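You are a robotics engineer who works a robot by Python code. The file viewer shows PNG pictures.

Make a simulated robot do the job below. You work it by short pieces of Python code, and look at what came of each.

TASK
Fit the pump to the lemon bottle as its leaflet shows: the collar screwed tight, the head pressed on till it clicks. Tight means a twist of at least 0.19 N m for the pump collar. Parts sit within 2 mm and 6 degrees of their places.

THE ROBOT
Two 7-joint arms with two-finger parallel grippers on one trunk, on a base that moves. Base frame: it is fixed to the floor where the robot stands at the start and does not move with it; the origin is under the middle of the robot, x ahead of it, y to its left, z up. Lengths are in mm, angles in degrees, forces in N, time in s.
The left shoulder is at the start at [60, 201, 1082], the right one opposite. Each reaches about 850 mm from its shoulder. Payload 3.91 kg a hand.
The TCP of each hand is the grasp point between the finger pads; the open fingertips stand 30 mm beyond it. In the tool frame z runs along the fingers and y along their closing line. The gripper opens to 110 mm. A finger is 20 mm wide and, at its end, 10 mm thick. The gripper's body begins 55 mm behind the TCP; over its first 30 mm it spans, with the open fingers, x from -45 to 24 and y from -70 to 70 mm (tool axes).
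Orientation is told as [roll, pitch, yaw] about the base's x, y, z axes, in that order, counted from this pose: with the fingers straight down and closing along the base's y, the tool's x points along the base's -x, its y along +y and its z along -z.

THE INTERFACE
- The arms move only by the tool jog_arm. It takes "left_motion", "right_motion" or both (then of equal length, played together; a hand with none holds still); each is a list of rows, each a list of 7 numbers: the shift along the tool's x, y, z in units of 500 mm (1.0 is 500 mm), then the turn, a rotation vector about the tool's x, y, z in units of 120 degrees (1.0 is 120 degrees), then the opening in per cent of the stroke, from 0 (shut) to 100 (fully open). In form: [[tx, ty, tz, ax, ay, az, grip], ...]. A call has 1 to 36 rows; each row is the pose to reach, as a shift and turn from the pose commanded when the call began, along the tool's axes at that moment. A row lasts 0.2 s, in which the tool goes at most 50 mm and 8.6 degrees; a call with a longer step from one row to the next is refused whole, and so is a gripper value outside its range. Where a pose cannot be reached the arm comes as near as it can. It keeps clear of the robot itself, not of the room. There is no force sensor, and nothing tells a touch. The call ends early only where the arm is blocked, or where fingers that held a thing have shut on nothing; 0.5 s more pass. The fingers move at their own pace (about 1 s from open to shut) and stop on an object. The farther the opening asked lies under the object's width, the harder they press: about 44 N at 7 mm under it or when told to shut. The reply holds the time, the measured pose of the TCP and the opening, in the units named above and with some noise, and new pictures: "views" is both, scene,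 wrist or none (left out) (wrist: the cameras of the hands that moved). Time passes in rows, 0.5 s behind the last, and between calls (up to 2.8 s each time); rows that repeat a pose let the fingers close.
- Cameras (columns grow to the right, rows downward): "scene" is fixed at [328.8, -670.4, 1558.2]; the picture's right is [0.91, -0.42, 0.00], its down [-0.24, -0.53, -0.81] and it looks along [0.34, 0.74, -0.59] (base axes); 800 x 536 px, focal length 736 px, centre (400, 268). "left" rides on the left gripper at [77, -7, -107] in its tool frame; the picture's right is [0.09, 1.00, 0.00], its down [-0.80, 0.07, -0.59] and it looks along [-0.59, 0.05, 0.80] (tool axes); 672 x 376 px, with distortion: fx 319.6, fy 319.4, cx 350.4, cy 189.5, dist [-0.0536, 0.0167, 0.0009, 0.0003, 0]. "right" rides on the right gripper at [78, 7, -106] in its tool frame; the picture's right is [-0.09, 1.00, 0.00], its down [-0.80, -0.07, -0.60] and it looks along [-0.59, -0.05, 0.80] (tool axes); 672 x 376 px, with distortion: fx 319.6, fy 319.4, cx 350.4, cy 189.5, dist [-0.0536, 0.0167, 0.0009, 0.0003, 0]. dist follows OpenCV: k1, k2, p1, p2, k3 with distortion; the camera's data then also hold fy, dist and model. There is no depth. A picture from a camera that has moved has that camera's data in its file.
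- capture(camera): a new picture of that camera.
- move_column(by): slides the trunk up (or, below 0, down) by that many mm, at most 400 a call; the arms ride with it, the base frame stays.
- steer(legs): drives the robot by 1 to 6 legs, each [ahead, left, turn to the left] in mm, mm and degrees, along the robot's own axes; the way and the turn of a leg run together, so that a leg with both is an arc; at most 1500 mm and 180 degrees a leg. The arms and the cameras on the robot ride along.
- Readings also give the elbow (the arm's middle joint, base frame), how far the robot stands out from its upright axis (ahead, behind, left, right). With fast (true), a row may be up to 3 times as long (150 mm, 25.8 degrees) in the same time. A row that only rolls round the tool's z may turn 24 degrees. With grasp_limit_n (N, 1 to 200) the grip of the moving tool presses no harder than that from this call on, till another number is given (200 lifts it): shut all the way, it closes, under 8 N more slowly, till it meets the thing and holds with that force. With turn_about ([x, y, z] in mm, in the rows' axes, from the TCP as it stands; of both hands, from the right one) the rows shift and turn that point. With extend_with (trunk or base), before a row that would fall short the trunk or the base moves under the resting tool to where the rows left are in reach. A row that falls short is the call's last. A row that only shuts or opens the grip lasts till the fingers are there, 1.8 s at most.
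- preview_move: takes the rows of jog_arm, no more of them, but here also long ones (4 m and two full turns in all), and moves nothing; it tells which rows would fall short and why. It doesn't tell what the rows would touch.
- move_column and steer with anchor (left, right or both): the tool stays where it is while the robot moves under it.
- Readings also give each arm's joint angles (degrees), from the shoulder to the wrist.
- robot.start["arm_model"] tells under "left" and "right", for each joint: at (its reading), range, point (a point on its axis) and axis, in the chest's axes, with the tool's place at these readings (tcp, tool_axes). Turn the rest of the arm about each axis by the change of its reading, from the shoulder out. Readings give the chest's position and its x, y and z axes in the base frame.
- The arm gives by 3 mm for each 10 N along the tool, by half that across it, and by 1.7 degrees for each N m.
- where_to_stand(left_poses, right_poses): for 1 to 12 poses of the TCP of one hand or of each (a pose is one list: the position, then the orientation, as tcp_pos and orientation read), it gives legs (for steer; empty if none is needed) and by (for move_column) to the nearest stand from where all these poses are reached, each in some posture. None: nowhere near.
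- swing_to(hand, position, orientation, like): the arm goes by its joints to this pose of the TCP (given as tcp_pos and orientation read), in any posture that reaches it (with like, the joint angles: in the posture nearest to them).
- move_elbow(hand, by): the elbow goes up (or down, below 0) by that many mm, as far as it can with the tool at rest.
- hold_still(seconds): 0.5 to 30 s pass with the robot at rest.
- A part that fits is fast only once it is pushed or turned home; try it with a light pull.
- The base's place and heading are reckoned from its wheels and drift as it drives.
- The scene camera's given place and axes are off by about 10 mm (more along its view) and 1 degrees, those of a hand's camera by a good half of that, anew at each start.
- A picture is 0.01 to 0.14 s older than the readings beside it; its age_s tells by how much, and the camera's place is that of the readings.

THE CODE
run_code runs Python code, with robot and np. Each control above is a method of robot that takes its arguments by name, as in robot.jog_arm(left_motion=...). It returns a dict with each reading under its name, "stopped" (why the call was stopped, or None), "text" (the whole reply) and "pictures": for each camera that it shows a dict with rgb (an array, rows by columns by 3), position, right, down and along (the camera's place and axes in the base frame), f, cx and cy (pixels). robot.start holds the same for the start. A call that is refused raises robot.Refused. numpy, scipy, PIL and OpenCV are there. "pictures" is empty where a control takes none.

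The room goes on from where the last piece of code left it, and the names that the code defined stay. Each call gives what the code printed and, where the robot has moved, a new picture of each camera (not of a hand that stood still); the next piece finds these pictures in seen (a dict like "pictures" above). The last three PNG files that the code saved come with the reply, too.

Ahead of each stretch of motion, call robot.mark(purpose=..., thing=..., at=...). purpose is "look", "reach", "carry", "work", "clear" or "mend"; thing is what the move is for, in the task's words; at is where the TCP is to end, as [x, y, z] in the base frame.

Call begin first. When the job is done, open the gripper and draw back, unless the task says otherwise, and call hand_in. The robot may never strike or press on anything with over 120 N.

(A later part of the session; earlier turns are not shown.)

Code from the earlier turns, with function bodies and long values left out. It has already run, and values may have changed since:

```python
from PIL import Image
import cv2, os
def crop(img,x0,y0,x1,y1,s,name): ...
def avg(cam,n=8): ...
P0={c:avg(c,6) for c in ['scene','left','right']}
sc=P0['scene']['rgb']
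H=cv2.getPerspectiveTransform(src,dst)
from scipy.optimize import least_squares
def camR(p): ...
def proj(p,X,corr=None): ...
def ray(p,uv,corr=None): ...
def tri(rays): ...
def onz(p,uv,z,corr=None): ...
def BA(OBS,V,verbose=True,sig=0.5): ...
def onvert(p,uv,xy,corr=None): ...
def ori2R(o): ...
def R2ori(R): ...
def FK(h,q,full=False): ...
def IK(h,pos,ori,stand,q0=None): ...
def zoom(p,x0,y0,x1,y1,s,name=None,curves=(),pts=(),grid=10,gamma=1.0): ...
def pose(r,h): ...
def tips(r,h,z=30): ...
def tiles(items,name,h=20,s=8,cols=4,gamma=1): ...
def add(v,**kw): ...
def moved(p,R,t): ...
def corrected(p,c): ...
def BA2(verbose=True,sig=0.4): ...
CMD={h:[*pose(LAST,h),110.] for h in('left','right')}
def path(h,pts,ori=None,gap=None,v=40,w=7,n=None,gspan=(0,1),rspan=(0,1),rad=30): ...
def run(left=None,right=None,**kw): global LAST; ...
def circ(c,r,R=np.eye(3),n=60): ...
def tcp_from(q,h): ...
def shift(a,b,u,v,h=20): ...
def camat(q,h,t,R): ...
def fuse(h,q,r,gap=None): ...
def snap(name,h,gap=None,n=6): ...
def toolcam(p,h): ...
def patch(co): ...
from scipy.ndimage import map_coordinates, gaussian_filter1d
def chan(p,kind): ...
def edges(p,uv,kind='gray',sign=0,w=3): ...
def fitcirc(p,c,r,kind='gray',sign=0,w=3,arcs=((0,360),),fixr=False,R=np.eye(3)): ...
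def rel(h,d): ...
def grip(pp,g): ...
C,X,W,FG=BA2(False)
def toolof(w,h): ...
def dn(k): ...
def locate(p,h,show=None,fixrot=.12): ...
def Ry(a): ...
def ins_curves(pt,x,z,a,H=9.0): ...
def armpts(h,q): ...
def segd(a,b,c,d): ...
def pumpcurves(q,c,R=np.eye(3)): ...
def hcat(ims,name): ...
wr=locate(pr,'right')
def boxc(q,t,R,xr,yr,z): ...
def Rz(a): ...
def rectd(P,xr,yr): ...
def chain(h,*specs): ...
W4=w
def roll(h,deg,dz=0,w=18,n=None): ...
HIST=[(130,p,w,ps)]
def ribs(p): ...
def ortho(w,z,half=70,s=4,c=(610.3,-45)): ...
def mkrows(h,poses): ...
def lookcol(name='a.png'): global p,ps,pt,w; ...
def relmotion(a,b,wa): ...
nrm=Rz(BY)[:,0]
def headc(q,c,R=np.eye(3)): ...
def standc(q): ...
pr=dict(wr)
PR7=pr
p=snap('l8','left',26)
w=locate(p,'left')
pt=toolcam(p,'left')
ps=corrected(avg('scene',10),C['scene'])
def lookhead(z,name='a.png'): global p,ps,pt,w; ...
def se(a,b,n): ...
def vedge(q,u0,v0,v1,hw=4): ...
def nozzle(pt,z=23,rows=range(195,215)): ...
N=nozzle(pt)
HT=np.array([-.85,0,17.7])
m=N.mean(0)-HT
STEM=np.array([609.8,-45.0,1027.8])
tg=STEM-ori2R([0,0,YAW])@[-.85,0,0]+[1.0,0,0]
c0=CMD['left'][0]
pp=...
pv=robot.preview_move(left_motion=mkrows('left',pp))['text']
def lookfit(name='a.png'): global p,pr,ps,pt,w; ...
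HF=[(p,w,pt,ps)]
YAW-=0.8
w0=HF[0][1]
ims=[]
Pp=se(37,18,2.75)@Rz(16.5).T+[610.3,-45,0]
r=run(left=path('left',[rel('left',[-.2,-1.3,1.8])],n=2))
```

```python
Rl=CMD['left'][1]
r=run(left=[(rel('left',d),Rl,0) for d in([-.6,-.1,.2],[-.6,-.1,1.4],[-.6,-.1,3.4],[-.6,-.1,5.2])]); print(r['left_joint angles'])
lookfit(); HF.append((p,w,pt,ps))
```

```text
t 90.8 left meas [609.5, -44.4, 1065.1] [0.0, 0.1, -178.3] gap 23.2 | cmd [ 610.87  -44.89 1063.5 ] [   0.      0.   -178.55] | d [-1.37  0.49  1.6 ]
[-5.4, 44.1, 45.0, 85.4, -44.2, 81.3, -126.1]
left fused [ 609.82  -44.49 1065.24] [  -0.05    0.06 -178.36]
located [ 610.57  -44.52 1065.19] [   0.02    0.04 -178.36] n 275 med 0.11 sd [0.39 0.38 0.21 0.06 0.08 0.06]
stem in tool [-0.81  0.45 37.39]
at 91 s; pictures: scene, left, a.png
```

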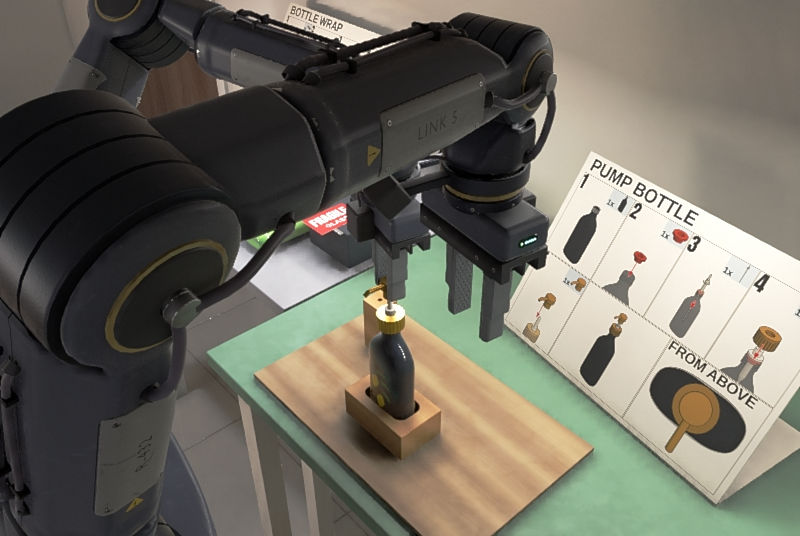

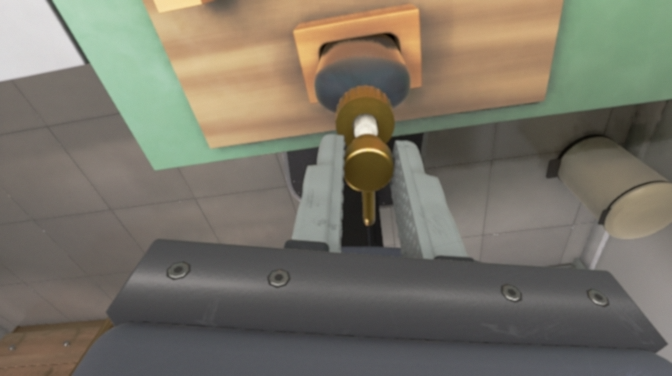

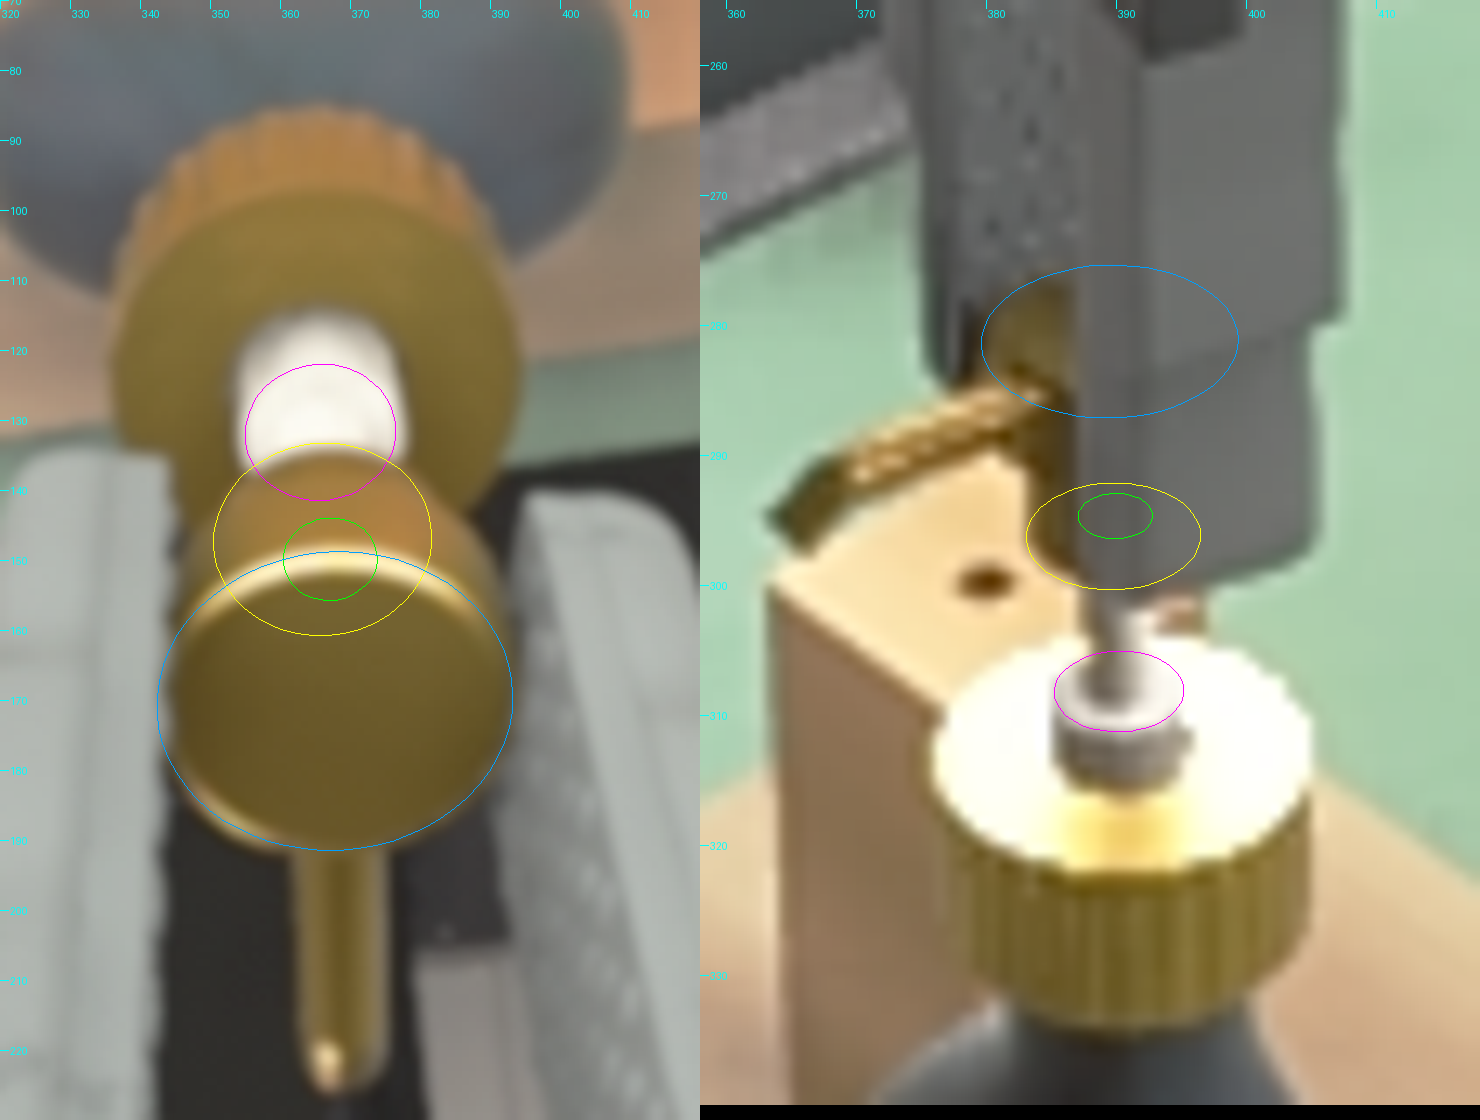

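```python
a,b=HF[-2][0],HF[-1][0]
for nm,(u,v,h) in dict(rim=(368,151,9),farrim=(352,187,7),tip=(368,219,7),bottom=(366,135,6),finger=(398,143,8)).items():
    try: print(nm,shift(a,b,u,v,h))
    except Exception as e: print(nm,'fail')
a,b=HF[-2][3],HF[-1][3]
for nm,(u,v,h) in dict(collar=(390,322,12),bottle=(400,352,14),body=(410,235,12)).items():
    try: print(nm,shift(a,b,u,v,h))
    except Exception as e: print(nm,'fail')
pr=dict(wr); pr['rgb']=avg('right',12)['rgb']; s=shift(PR7,pr,600,105,12); print(s)
hw=w['t']+w['R']@HT
zoom(pr,555,70,635,135,14,'b.png',curves=pumpcurves(pr,STEM-[0,0,32])[:2]+[proj(pr,circ(hw,11.6)),proj(pr,circ(hw-[0,0,22.3],8))],gamma=.7)
hcat([zoom(h[3],360,268,410,318,12,gamma=.7) for h in (HF[0],HF[-2],HF[-1])],'a.png')
sc=P0['scene']['rgb']; big=cv2.warpPerspective(sc,np.diag([3,3,1.])@H,(4200,3000),flags=cv2.INTER_CUBIC)
hcat([Image.fromarray(big[2050:2880,420:900]),Image.fromarray(big[1700:2250,1620:2060]).resize((660,825)),Image.fromarray(cv2.resize(HIST[5][1]['rgb'][95:180,10:125],None,fx=7,fy=7,interpolation=cv2.INTER_CUBIC))],'c.png')
```

```text
rim [-0.32 -0.82]
farrim [0.15 0.09]
tip [-0.41  1.32]
bottom [-0.31  0.55]
finger [0.2  0.24]
collar [ 0.06 -0.14]
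bottle [ 0.04 -0.1 ]
body [0.44 4.68]
Traceback (most recent call last):
  File "code65", line 10, in <module>
    pr=dict(wr); pr['rgb']=avg('right',12)['rgb']; s=shift(PR7,pr,600,105,12); print(s)
                                                     ~~~~~^^^^^^^^^^^^^^^^^^^
  File "code15", line 5, in shift
    cc,M=cv2.findTransformECC(A,B,np.eye(2,3,dtype=np.float32),cv2.MOTION_TRANSLATION,(3,100,1e-5),None,1); return M[:,2]
         ~~~~~~~~~~~~~~~~~~~~^^^^^^^^^^^^^^^^^^^^^^^^^^^^^^^^^^^^^^^^^^^^^^^^^^^^^^^^^^^^^^^^^^^^^^^^^^^^^
cv2.error: OpenCV(4.12.0) /io/opencv/modules/video/src/ecc.cpp:589: error: (-7:Iterations do not converge) The algorithm stopped before its convergence. The correlation is going to be minimized. Images may be uncorrelated or non-overlapped in function 'findTransformECC'
at 91 s; pictures: none, as the robot has not moved
```

```python
hw=w['t']+w['R']@HT
zoom(pr,555,70,635,135,14,'b.png',curves=pumpcurves(pr,STEM-[0,0,32])[:2]+[proj(pr,circ(hw,11.6)),proj(pr,circ(hw-[0,0,22.3],8))],gamma=.7)
hcat([zoom(h[0],338,125,398,230,9,gamma=.7) for h in (HF[-2],HF[-1])]+[Image.fromarray(np.clip(128+3*(HF[-1][0]['rgb'].astype(int)-HF[-2][0]['rgb']),0,255).astype(np.uint8)[125:230,338:398]).resize((540,945),Image.BICUBIC)],'a.png')
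for h in (HF[-2],HF[-1]):
    col=h[0]['rgb'][125:232,367:371].astype(float).mean(1); g=np.linalg.norm(np.gradient(col,axis=0),axis=1)
    print([(round(float(125.5+i+0.5*(g[i-1]-g[i+1])/(g[i-1]-2*g[i]+g[i+1])),1),int(g[i])) for i in range(1,len(g)-1) if g[i]>g[i-1] and g[i]>=g[i+1] and g[i]>6])
sc=P0['scene']['rgb']; big=cv2.warpPerspective(sc,np.diag([3,3,1.])@H,(4200,3000),flags=cv2.INTER_CUBIC)
hcat([Image.fromarray(big[2050:2880,420:900]),Image.fromarray(big[1700:2250,1620:2060]).resize((660,825)),Image.fromarray(cv2.resize(HIST[5][1]['rgb'][95:180,10:125],None,fx=7,fy=7,interpolation=cv2.INTER_CUBIC))],'c.png')
```

```text
[(133.5, 93), (149.0, 70), (152.5, 106), (190.3, 7), (192.7, 7), (218.3, 32), (221.9, 20), (224.3, 35)]
[(134.0, 87), (137.2, 7), (148.1, 73), (151.6, 104), (190.3, 6), (192.7, 7), (219.5, 29), (222.9, 16), (225.6, 34)]
at 91 s; pictures: b.png, a.png, c.png
```

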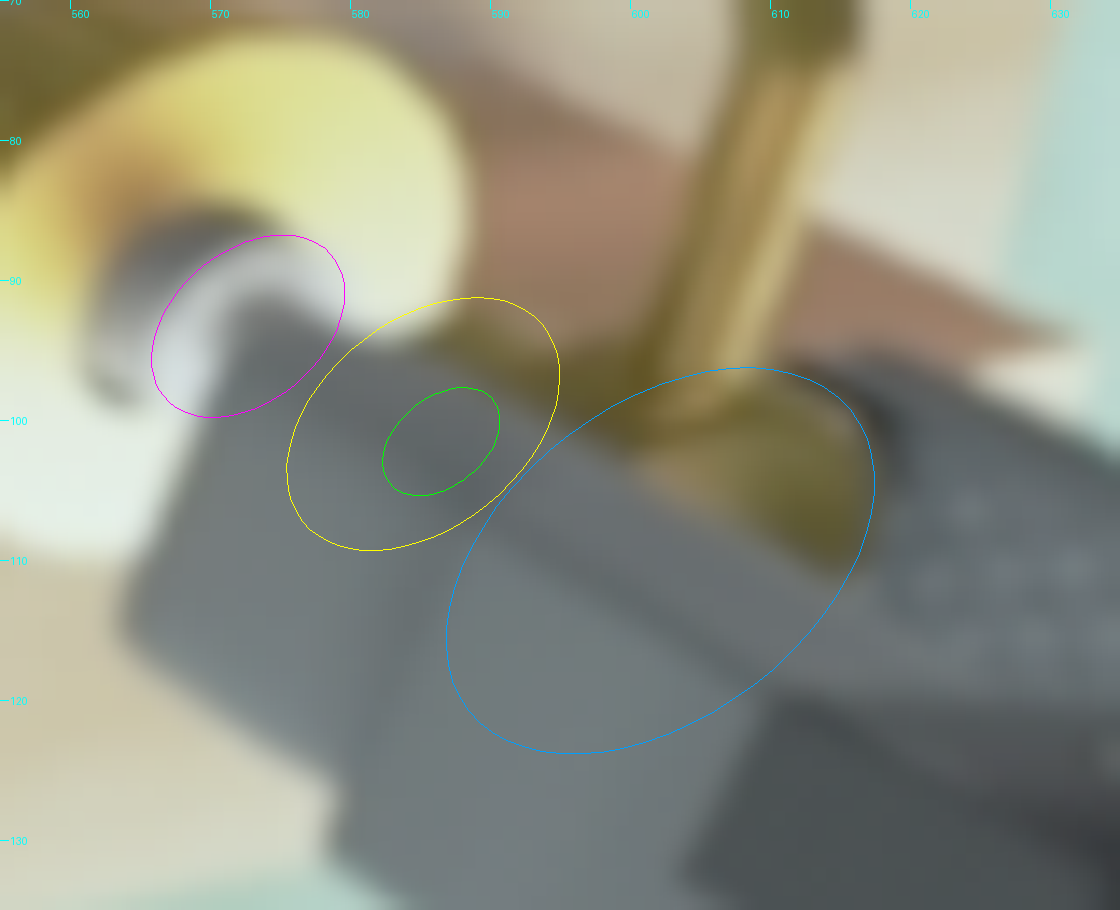

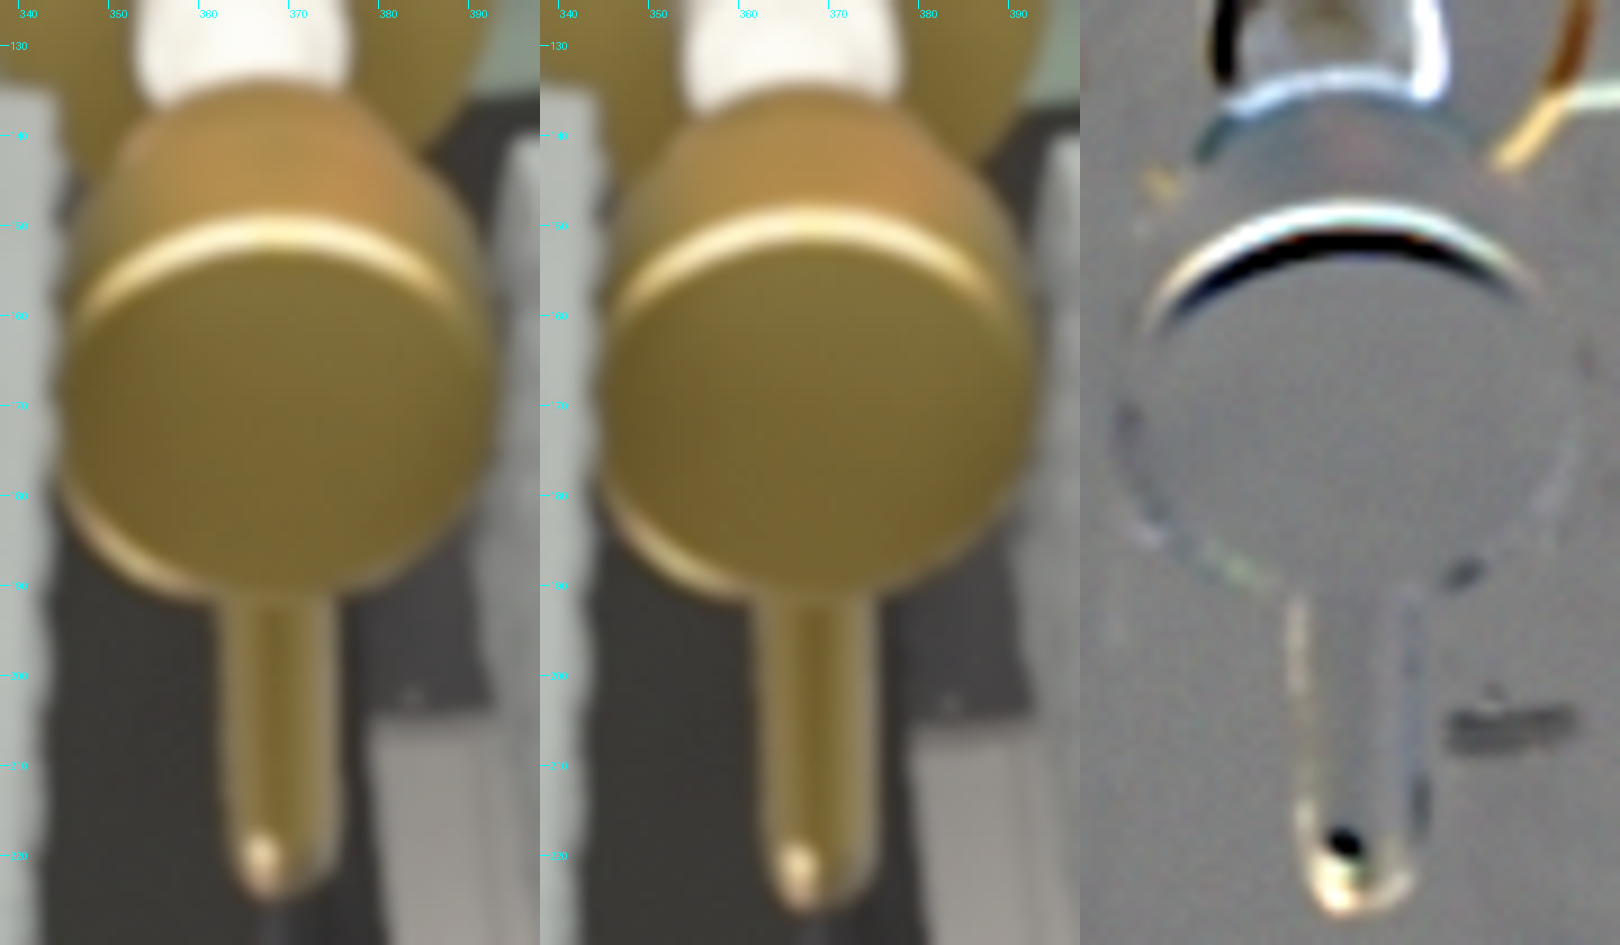

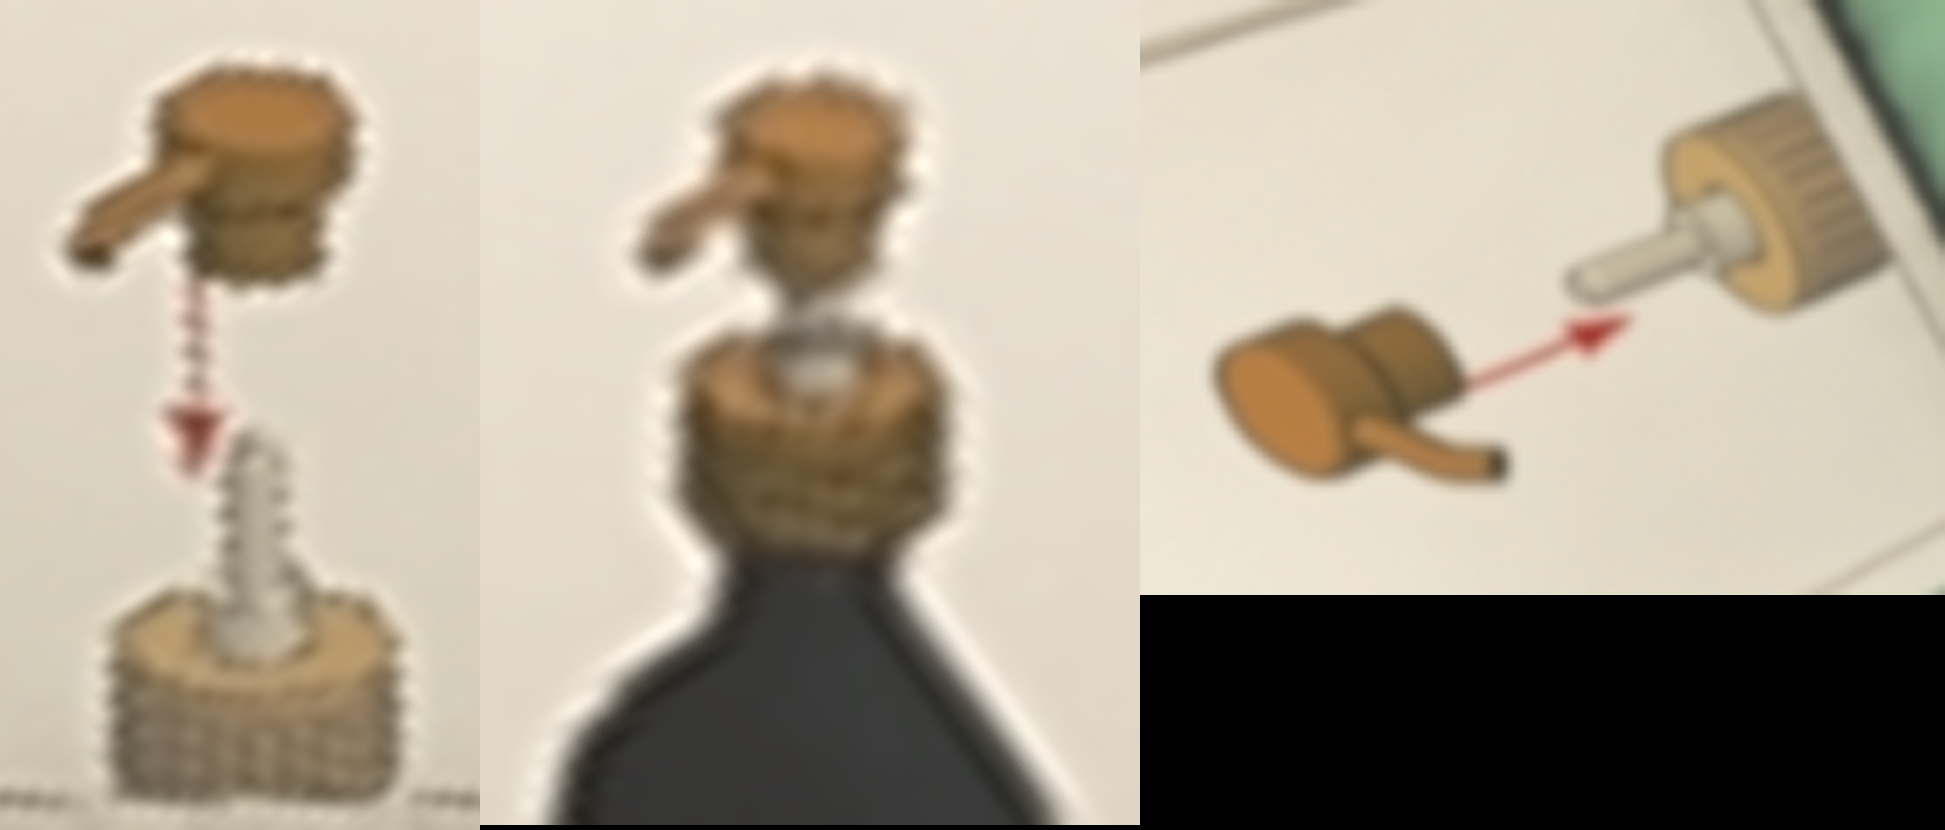

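```python
def prof(q):
    col=q['rgb'][125:236,367:371].astype(float).mean(1); g=np.linalg.norm(np.gradient(col,axis=0),axis=1)
    print([(round(float(125.5+i+0.5*(g[i-1]-g[i+1])/(g[i-1]-2*g[i]+g[i+1])),1),int(g[i])) for i in range(1,len(g)-1) if g[i]>g[i-1] and g[i]>=g[i+1] and g[i]>12])
r=run(left=path('left',[rel('left',[-.3,0.2,3.5])],n=3)); print(r['left_joint angles'])
lookfit(); HF.append((p,w,pt,ps)); prof(p)
```

```text
t 91.7 left meas [611.0, -46.3, 1062.2] [-0.2, 0.2, -178.3] gap 23.2 | cmd [ 610.57  -45.09 1060.  ] [   0.      0.   -178.55] | d [ 0.43 -1.21  2.2 ]
[-5.5, 44.3, 44.8, 85.5, -44.4, 81.1, -125.9]
left fused [ 611.19  -46.08 1062.71] [  -0.15    0.2  -178.36]
located [ 611.1   -45.18 1063.12] [  -0.09    0.13 -178.35] n 276 med 0.1 sd [0.38 0.39 0.2  0.07 0.08 0.06]
stem in tool [-1.37 -0.16 35.32]
[(135.7, 91), (147.2, 70), (150.6, 95), (222.8, 20), (229.5, 42)]
at 92 s; pictures: scene, a.png
```

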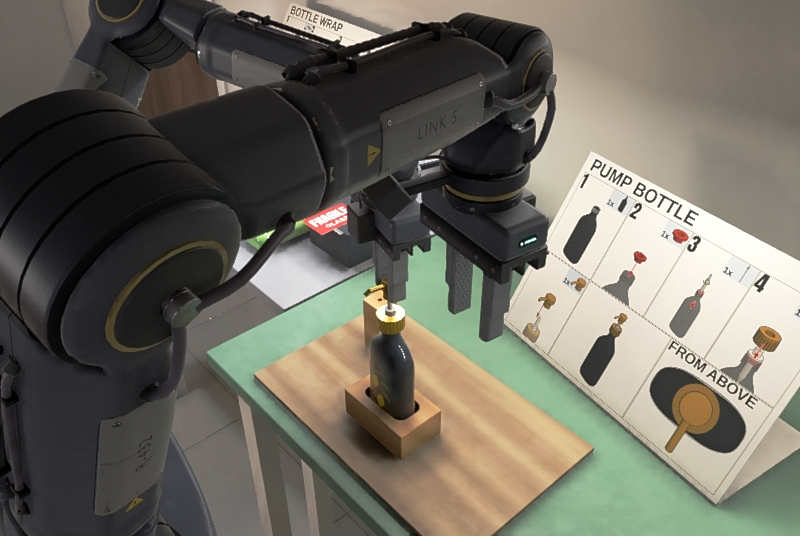

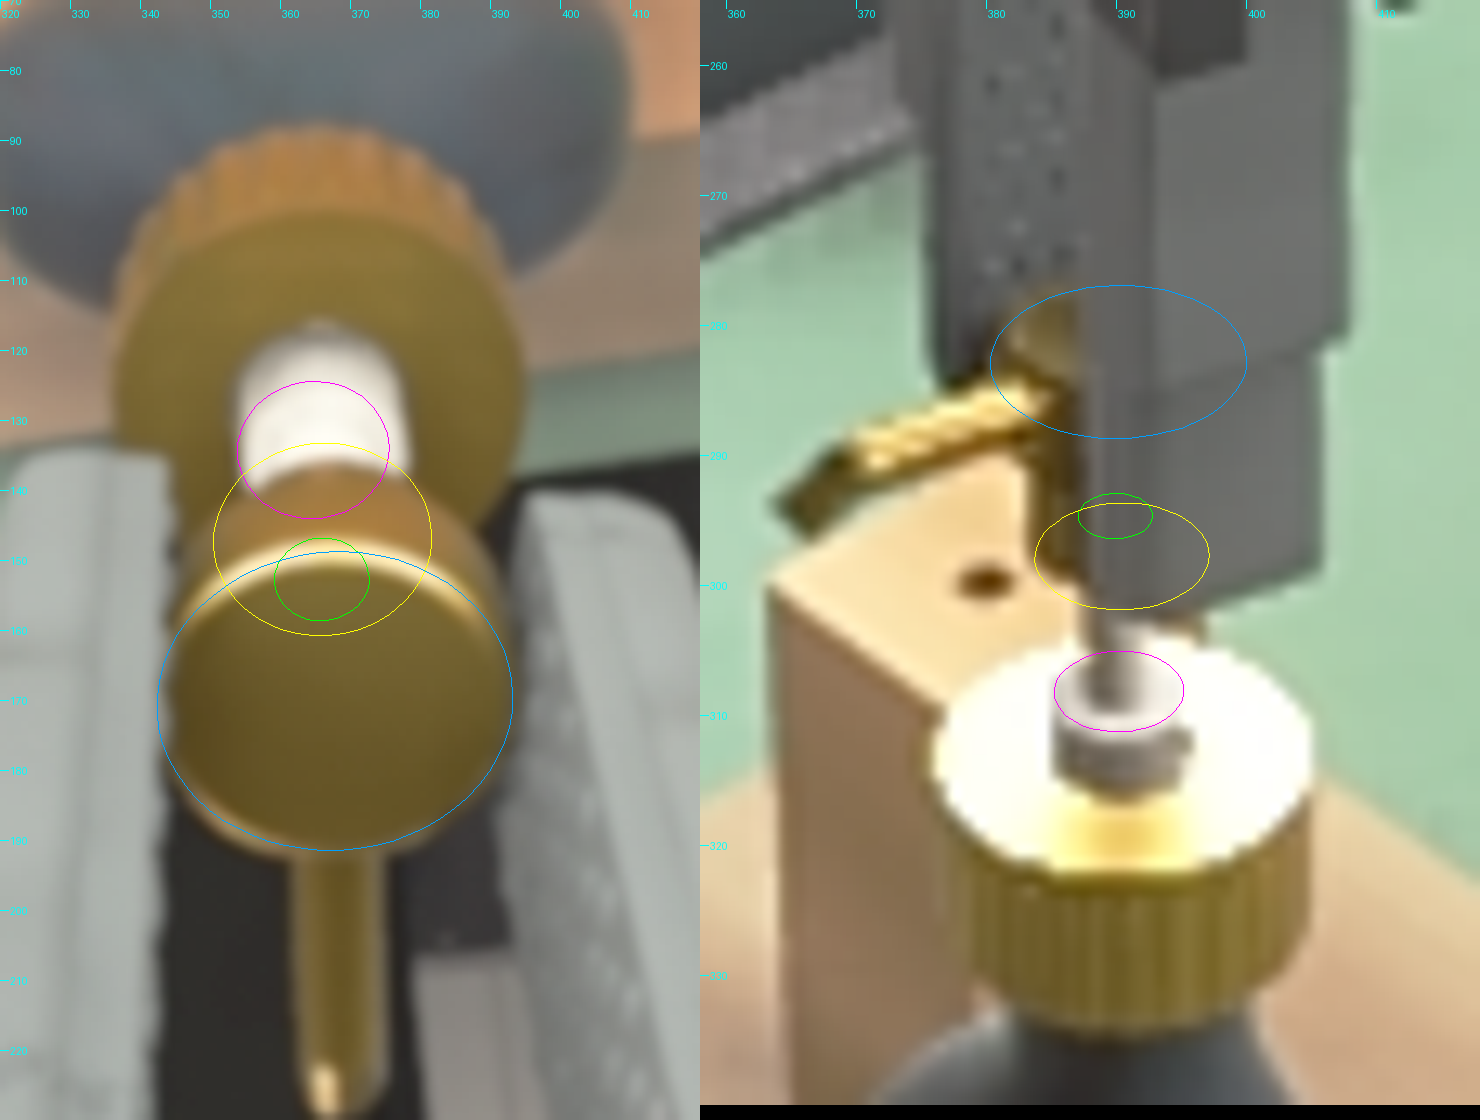

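```python
def feats(q):
    col=q['rgb'][125:236,367:371].astype(float).mean(1); g=np.linalg.norm(np.gradient(col,axis=0),axis=1)
    def pk(lo,hi):
        i=np.argmax(g[lo-125:hi-125])+lo-125; return 125.5+i+0.5*(g[i-1]-g[i+1])/(g[i-1]-2*g[i]+g[i+1])
    return pk
REF=HF[2][0]
FP=np.array([[7,0,40],[10,0,18.2],[-10,-6.5,18.2],[-37.5,5.5,22.5]])
def headpose(q):
    d=[shift(REF,q,368,151,9)[1],shift(REF,q,352,187,7)[1]]
    d=np.array([feats(q)(130,142)-feats(REF)(130,142),d[0],d[1],feats(q)(223,234)-feats(REF)(223,234)])
    piv=np.array([-.85,0,23])
    f=lambda x:proj(pt,(FP-piv)@Ry(x[2]).T+piv+[x[0],0,x[1]])[:,1]-proj(pt,FP)[:,1]-d
    s=least_squares(lambda x:np.r_[f(x)/.15,x[0]/.4,x[1]/2],[0,0,0]); print('px',d,'dx,dz,tilt',s.x,'res',f(s.x)); return s.x
for h in HF[3:]: headpose(h[0])
for h in HF[3:]: print('collar',shift(HF[2][3],h[3],390,324,11))
```

```text
px [ 0.56 -0.82  0.09  1.25] dx,dz,tilt [ 0.13 -0.11 -1.67] res [ 0.01  0.06 -0.09  0.03]
px [ 2.23 -1.79  0.74  5.19] dx,dz,tilt [ 0.72 -1.45 -5.46] res [ 0.15 -0.03  0.02 -0.1 ]
collar [ 0.1  -0.13]
collar [0.06 0.15]
at 92 s; pictures: none, as the robot has not moved
```

```python
c0,Rl,_=CMD['left']; piv=np.array([-1.3,0,35.3]); Rn=Rl@Ry(5.4)
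tn=c0+[0,0,1.8]+Rl@piv-Rn@piv
robot.mark(purpose='work',thing='pump head',at=[607.5,-45,1055])
r=run(left=path('left',[tn],ori=Rn,n=4),grasp_limit_n=22); print(r['left_joint angles'])
def headworld():
    x=headpose(p); pv=np.array([-.85,0,23]); R=w['R']@Ry(x[2])
    b=w['t']+w['R']@(Ry(x[2])@np.array([0,0,17])+pv+[x[0],0,x[1]])
    print('head bottom',b,'lean (deg, of its top, x y)',np.degrees(-R[:2,2]),'overlap',STEM[2]-b[2],'give',w['t'][2]-CMD['left'][0][2]-.8)
    try: print('collar shift px',shift(HF[2][3],ps,390,326,9))
    except Exception: pass
lookfit(); HF.append((p,w,pt,ps)); headworld()
```

```text
t 92.8 left meas [606.7, -45.0, 1061.6] [0.0, 5.0, -178.2] gap 22.4 | cmd [ 607.24  -45.18 1061.77] [   0.      5.4  -178.55] | d [-0.54  0.18 -0.17]
[-5.3, 41.5, 44.7, 90.3, -47.0, 76.3, -123.1]
left fused [ 606.94  -45.25 1061.68] [  -0.06    5.03 -178.2 ]
located [ 607.02  -44.89 1062.17] [  -0.03    4.96 -178.19] n 299 med 0.11 sd [0.39 0.37 0.2  0.06 0.08 0.06]
stem in tool [-0.21  0.21 34.48]
px [ 2.16 -1.27  1.32  4.89] dx,dz,tilt [ 0.75 -1.81 -4.61] res [ 0.12  0.11 -0.18 -0.01]
head bottom [ 608.86  -44.81 1024.05] lean (deg, of its top, x y) [-0.36 -0.04] overlap 3.7482163730016964 give -0.39339048370407004
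collar shift px [-0.32  0.15]
at 93 s; pictures: scene, left, a.png
```

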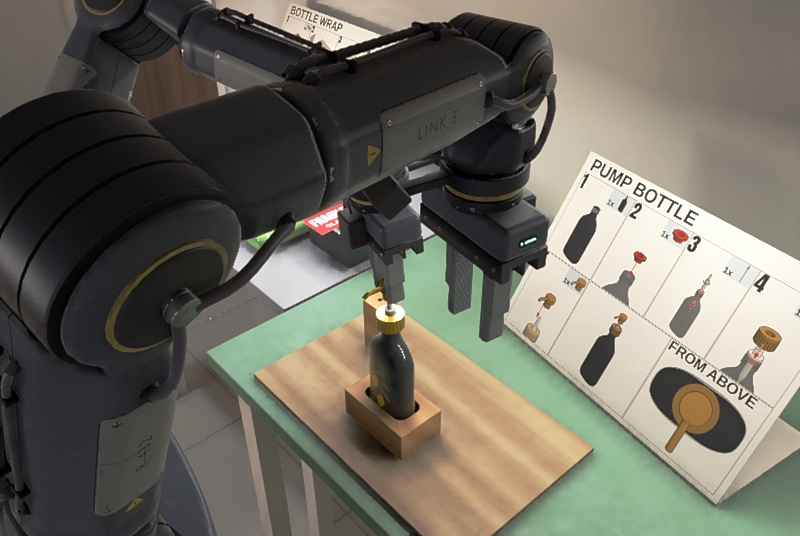

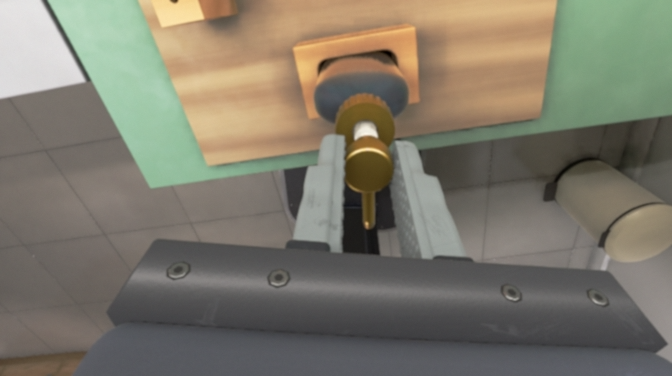

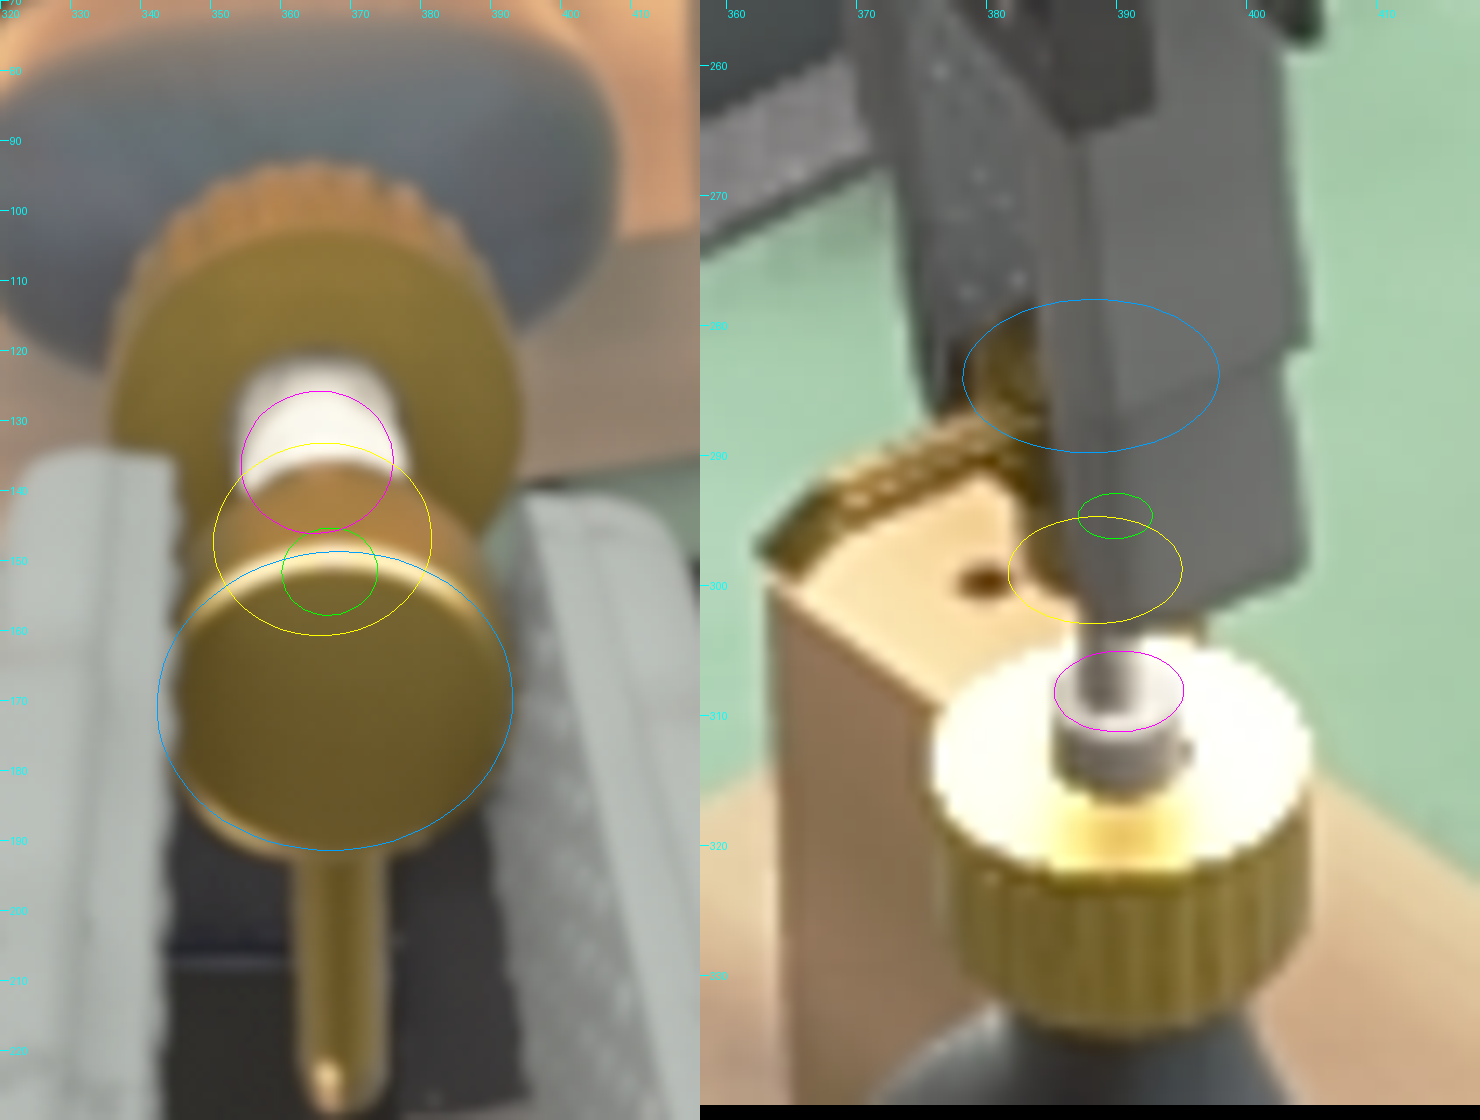

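```python
r=run(left=path('left',[CMD['left'][0]+[0.2,0,-6]],n=4),grasp_limit_n=30); print(r['left_joint angles'])
lookfit(); HF.append((p,w,pt,ps)); headworld()
```

```text
t 94.0 left meas [606.4, -45.6, 1060.5] [0.1, 5.7, -178.2] gap 21.9 | cmd [ 607.44  -45.18 1055.77] [   0.      5.4  -178.55] | d [-1.04 -0.42  4.73]
[-5.2, 41.4, 44.6, 90.8, -47.4, 75.4, -122.8]
left fused [ 607.08  -45.63 1060.61] [   0.11    5.67 -178.18]
located [ 607.41  -45.21 1060.77] [   0.15    5.65 -178.16] n 306 med 0.11 sd [0.39 0.36 0.2  0.06 0.08 0.06]
stem in tool [-0.86 -0.22 33.04]
px [ 2.16 -1.29  1.37  4.96] dx,dz,tilt [ 0.8  -1.9  -4.63] res [ 0.12  0.12 -0.2  -0.01]
head bottom [ 609.74  -45.24 1022.77] lean (deg, of its top, x y) [-1.02  0.12] overlap 5.034032169928082 give 4.200687752512249
collar shift px [0.26 0.28]
at 94 s; pictures: scene, a.png
```

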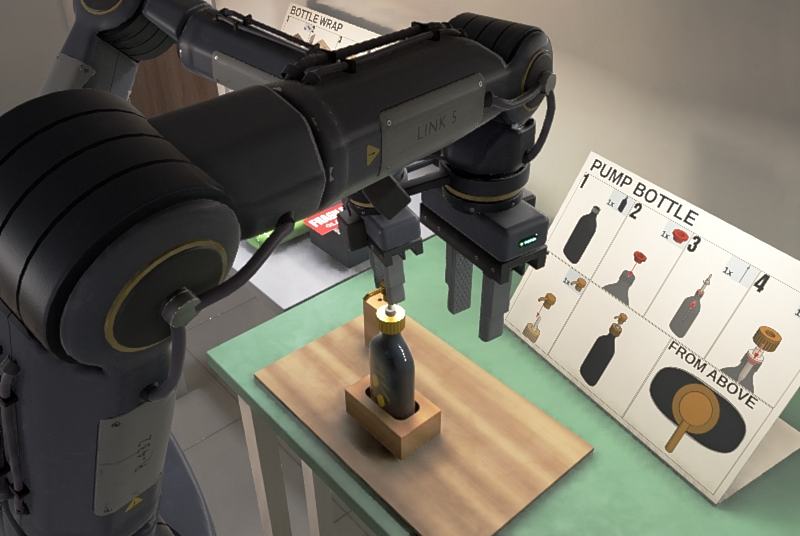

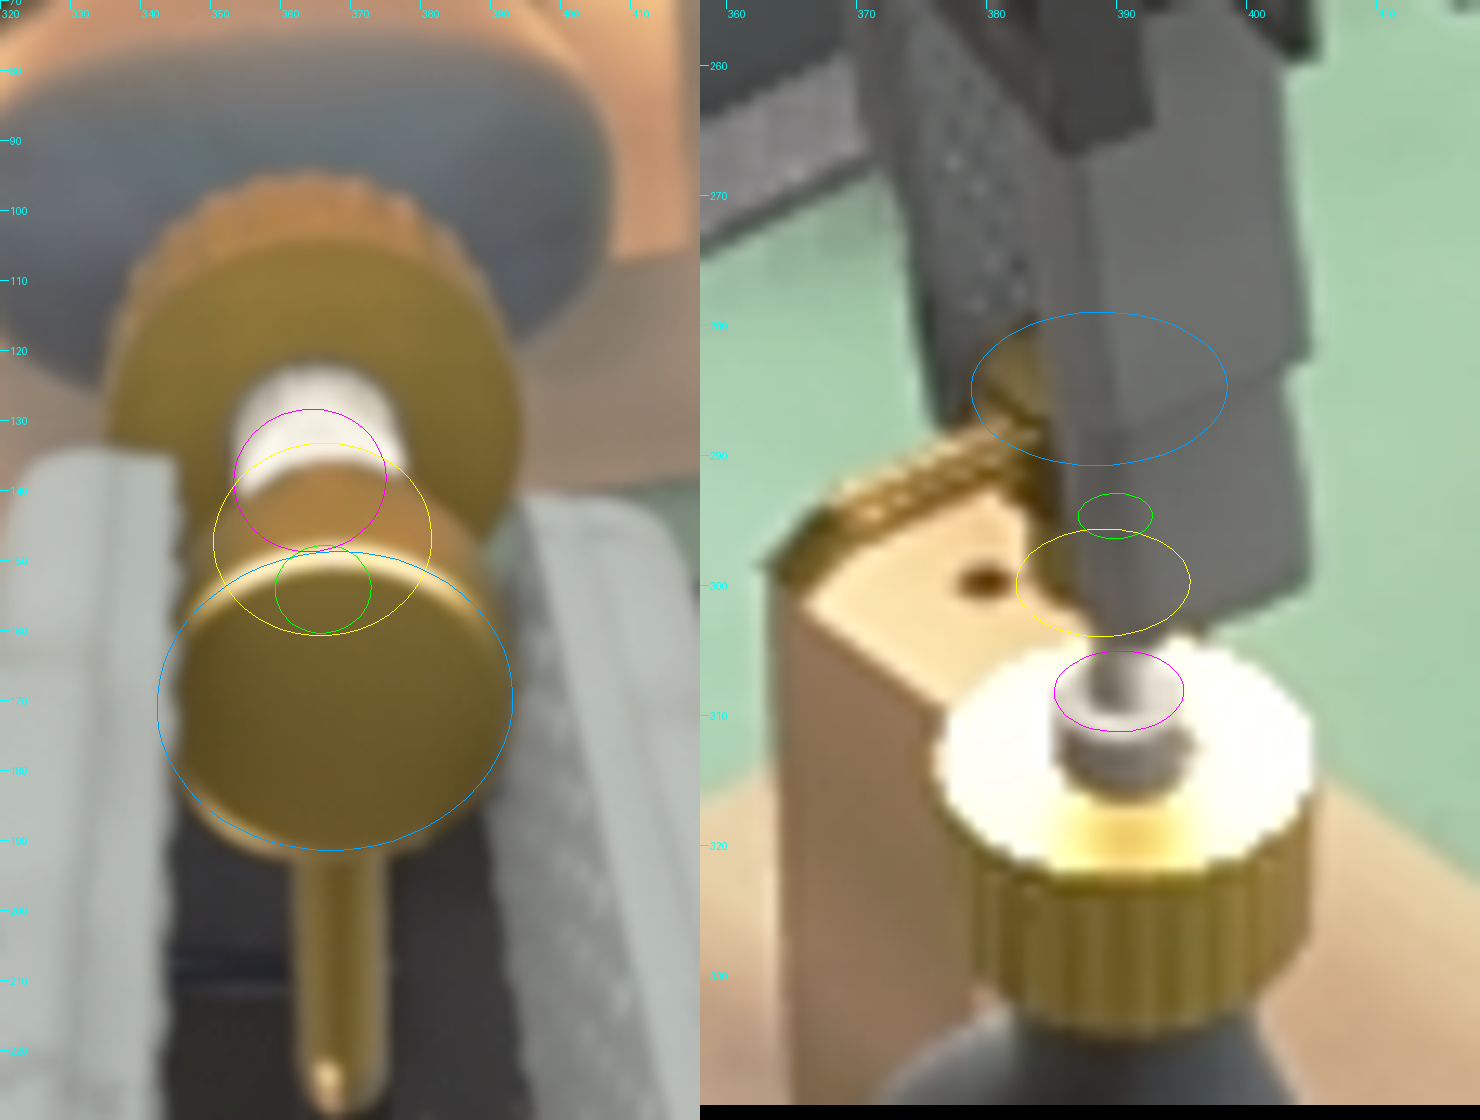

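```python
r=run(left=path('left',[CMD['left'][0]+[-0.3,0.1,-6]],n=4),grasp_limit_n=38); print(r['left_joint angles'])
lookfit(); HF.append((p,w,pt,ps)); headworld()
```

```text
t 95.1 left meas [606.6, -45.6, 1056.2] [0.0, 5.8, -178.5] gap 22.3 | cmd [ 607.14  -45.08 1049.77] [   0.      5.4  -178.55] | d [-0.54 -0.52  6.43]
[-5.3, 41.8, 44.3, 91.3, -47.9, 74.8, -122.5]
left fused [ 606.47  -46.36 1055.97] [  -0.01    5.75 -178.41]
located [ 607.12  -45.73 1055.92] [  -0.      5.73 -178.38] n 316 med 0.17 sd [0.39 0.35 0.19 0.06 0.08 0.06]
stem in tool [-0.13 -0.66 28.25]
px [ 2.09 -1.27  1.45  4.93] dx,dz,tilt [ 0.87 -2.04 -4.51] res [ 0.13  0.15 -0.24  0.  ]
head bottom [ 609.6   -45.66 1018.07] lean (deg, of its top, x y) [-1.22 -0.04] overlap 9.726627009420895 give 5.3571255979251875
collar shift px [0.32 0.32]
at 95 s; pictures: scene, left, a.png
```

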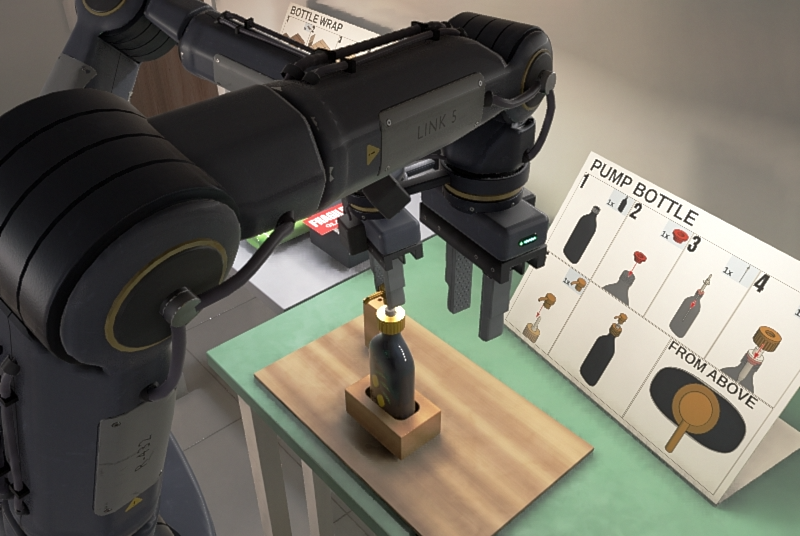

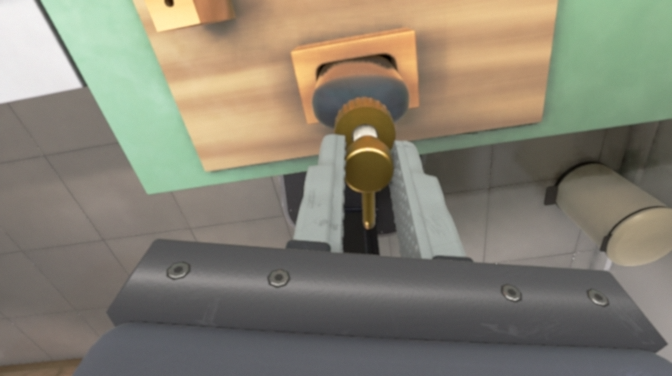

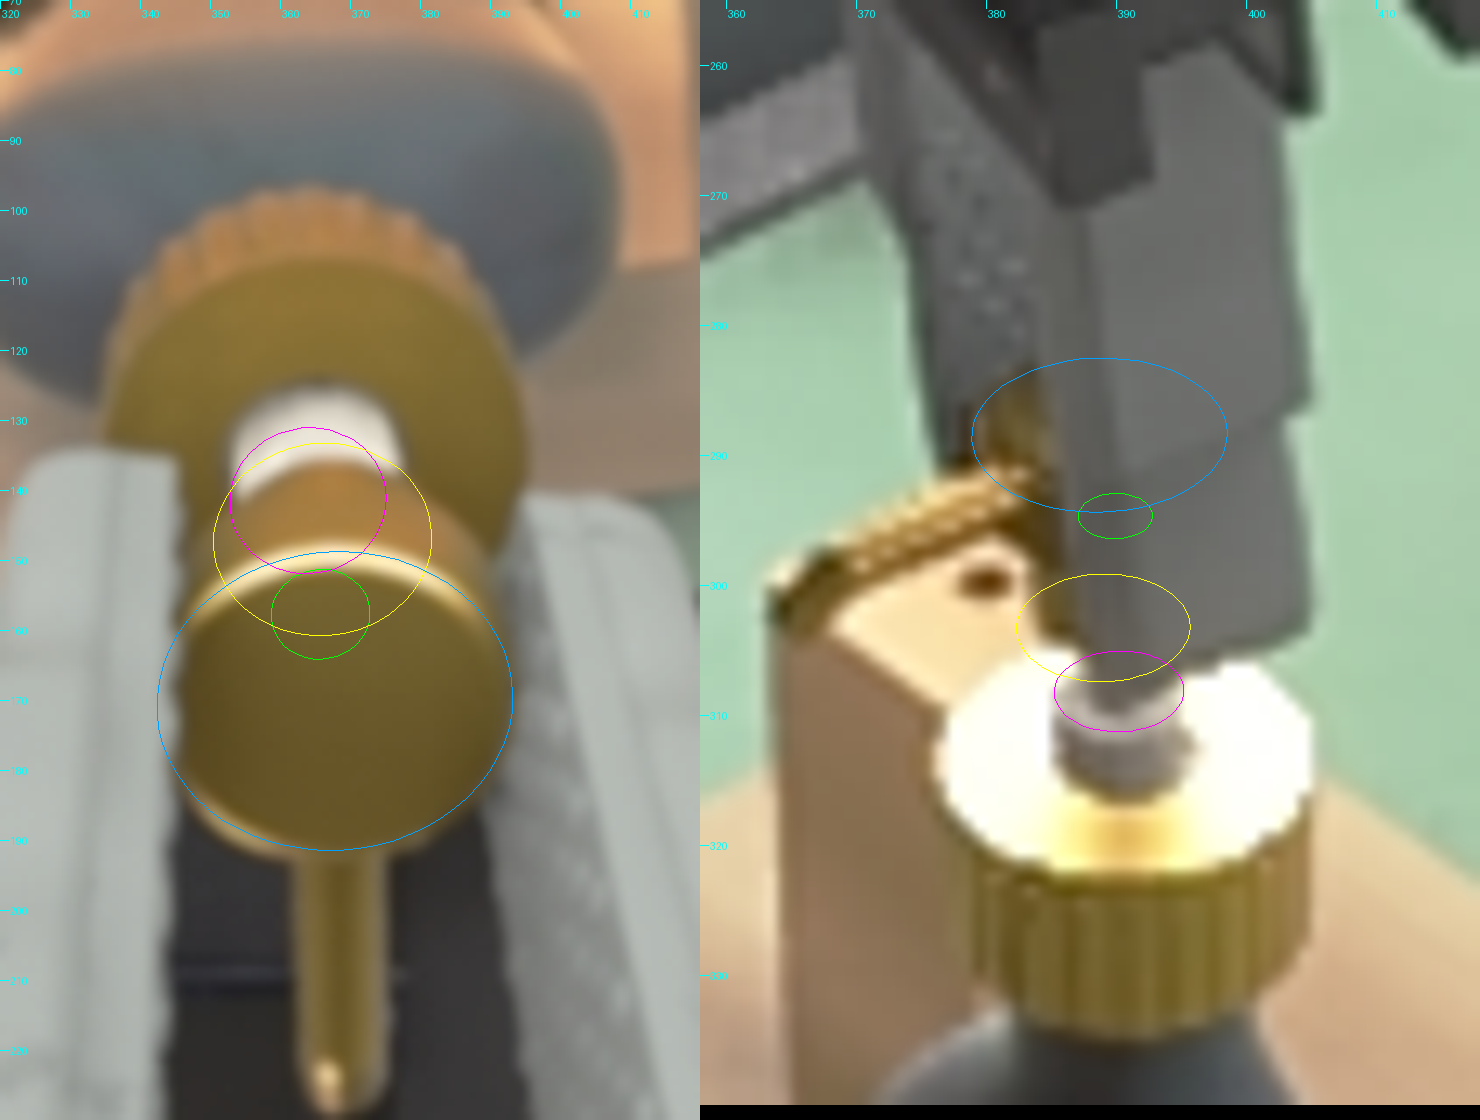

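```python
r=run(left=path('left',[CMD['left'][0]+[0,0.2,-4]],n=3)); print(r['left_joint angles'])
lookfit(); HF.append((p,w,pt,ps)); headworld()
```

```text
t 95.9 left meas [606.3, -45.1, 1055.9] [0.2, 6.0, -178.3] gap 22.3 | cmd [ 607.14  -44.88 1045.77] [   0.      5.4  -178.55] | d [-0.84 -0.22 10.13]
[-5.1, 41.6, 44.4, 91.6, -48.0, 74.5, -122.5]
left fused [ 606.33  -45.77 1055.98] [   0.1     6.01 -178.38]
located [ 606.58  -45.28 1055.75] [   0.08    5.95 -178.37] n 315 med 0.11 sd [0.39 0.35 0.19 0.06 0.08 0.06]
stem in tool [ 0.31 -0.23 28.14]
px [ 2.1  -1.29  1.44  4.95] dx,dz,tilt [ 0.87 -2.03 -4.54] res [ 0.13  0.15 -0.24  0.  ]
head bottom [ 609.2   -45.26 1017.91] lean (deg, of its top, x y) [-1.41  0.04] overlap 9.894274540578408 give 9.188999058469744
collar shift px [-0.17  0.31]
at 96 s; pictures: scene, a.png
```

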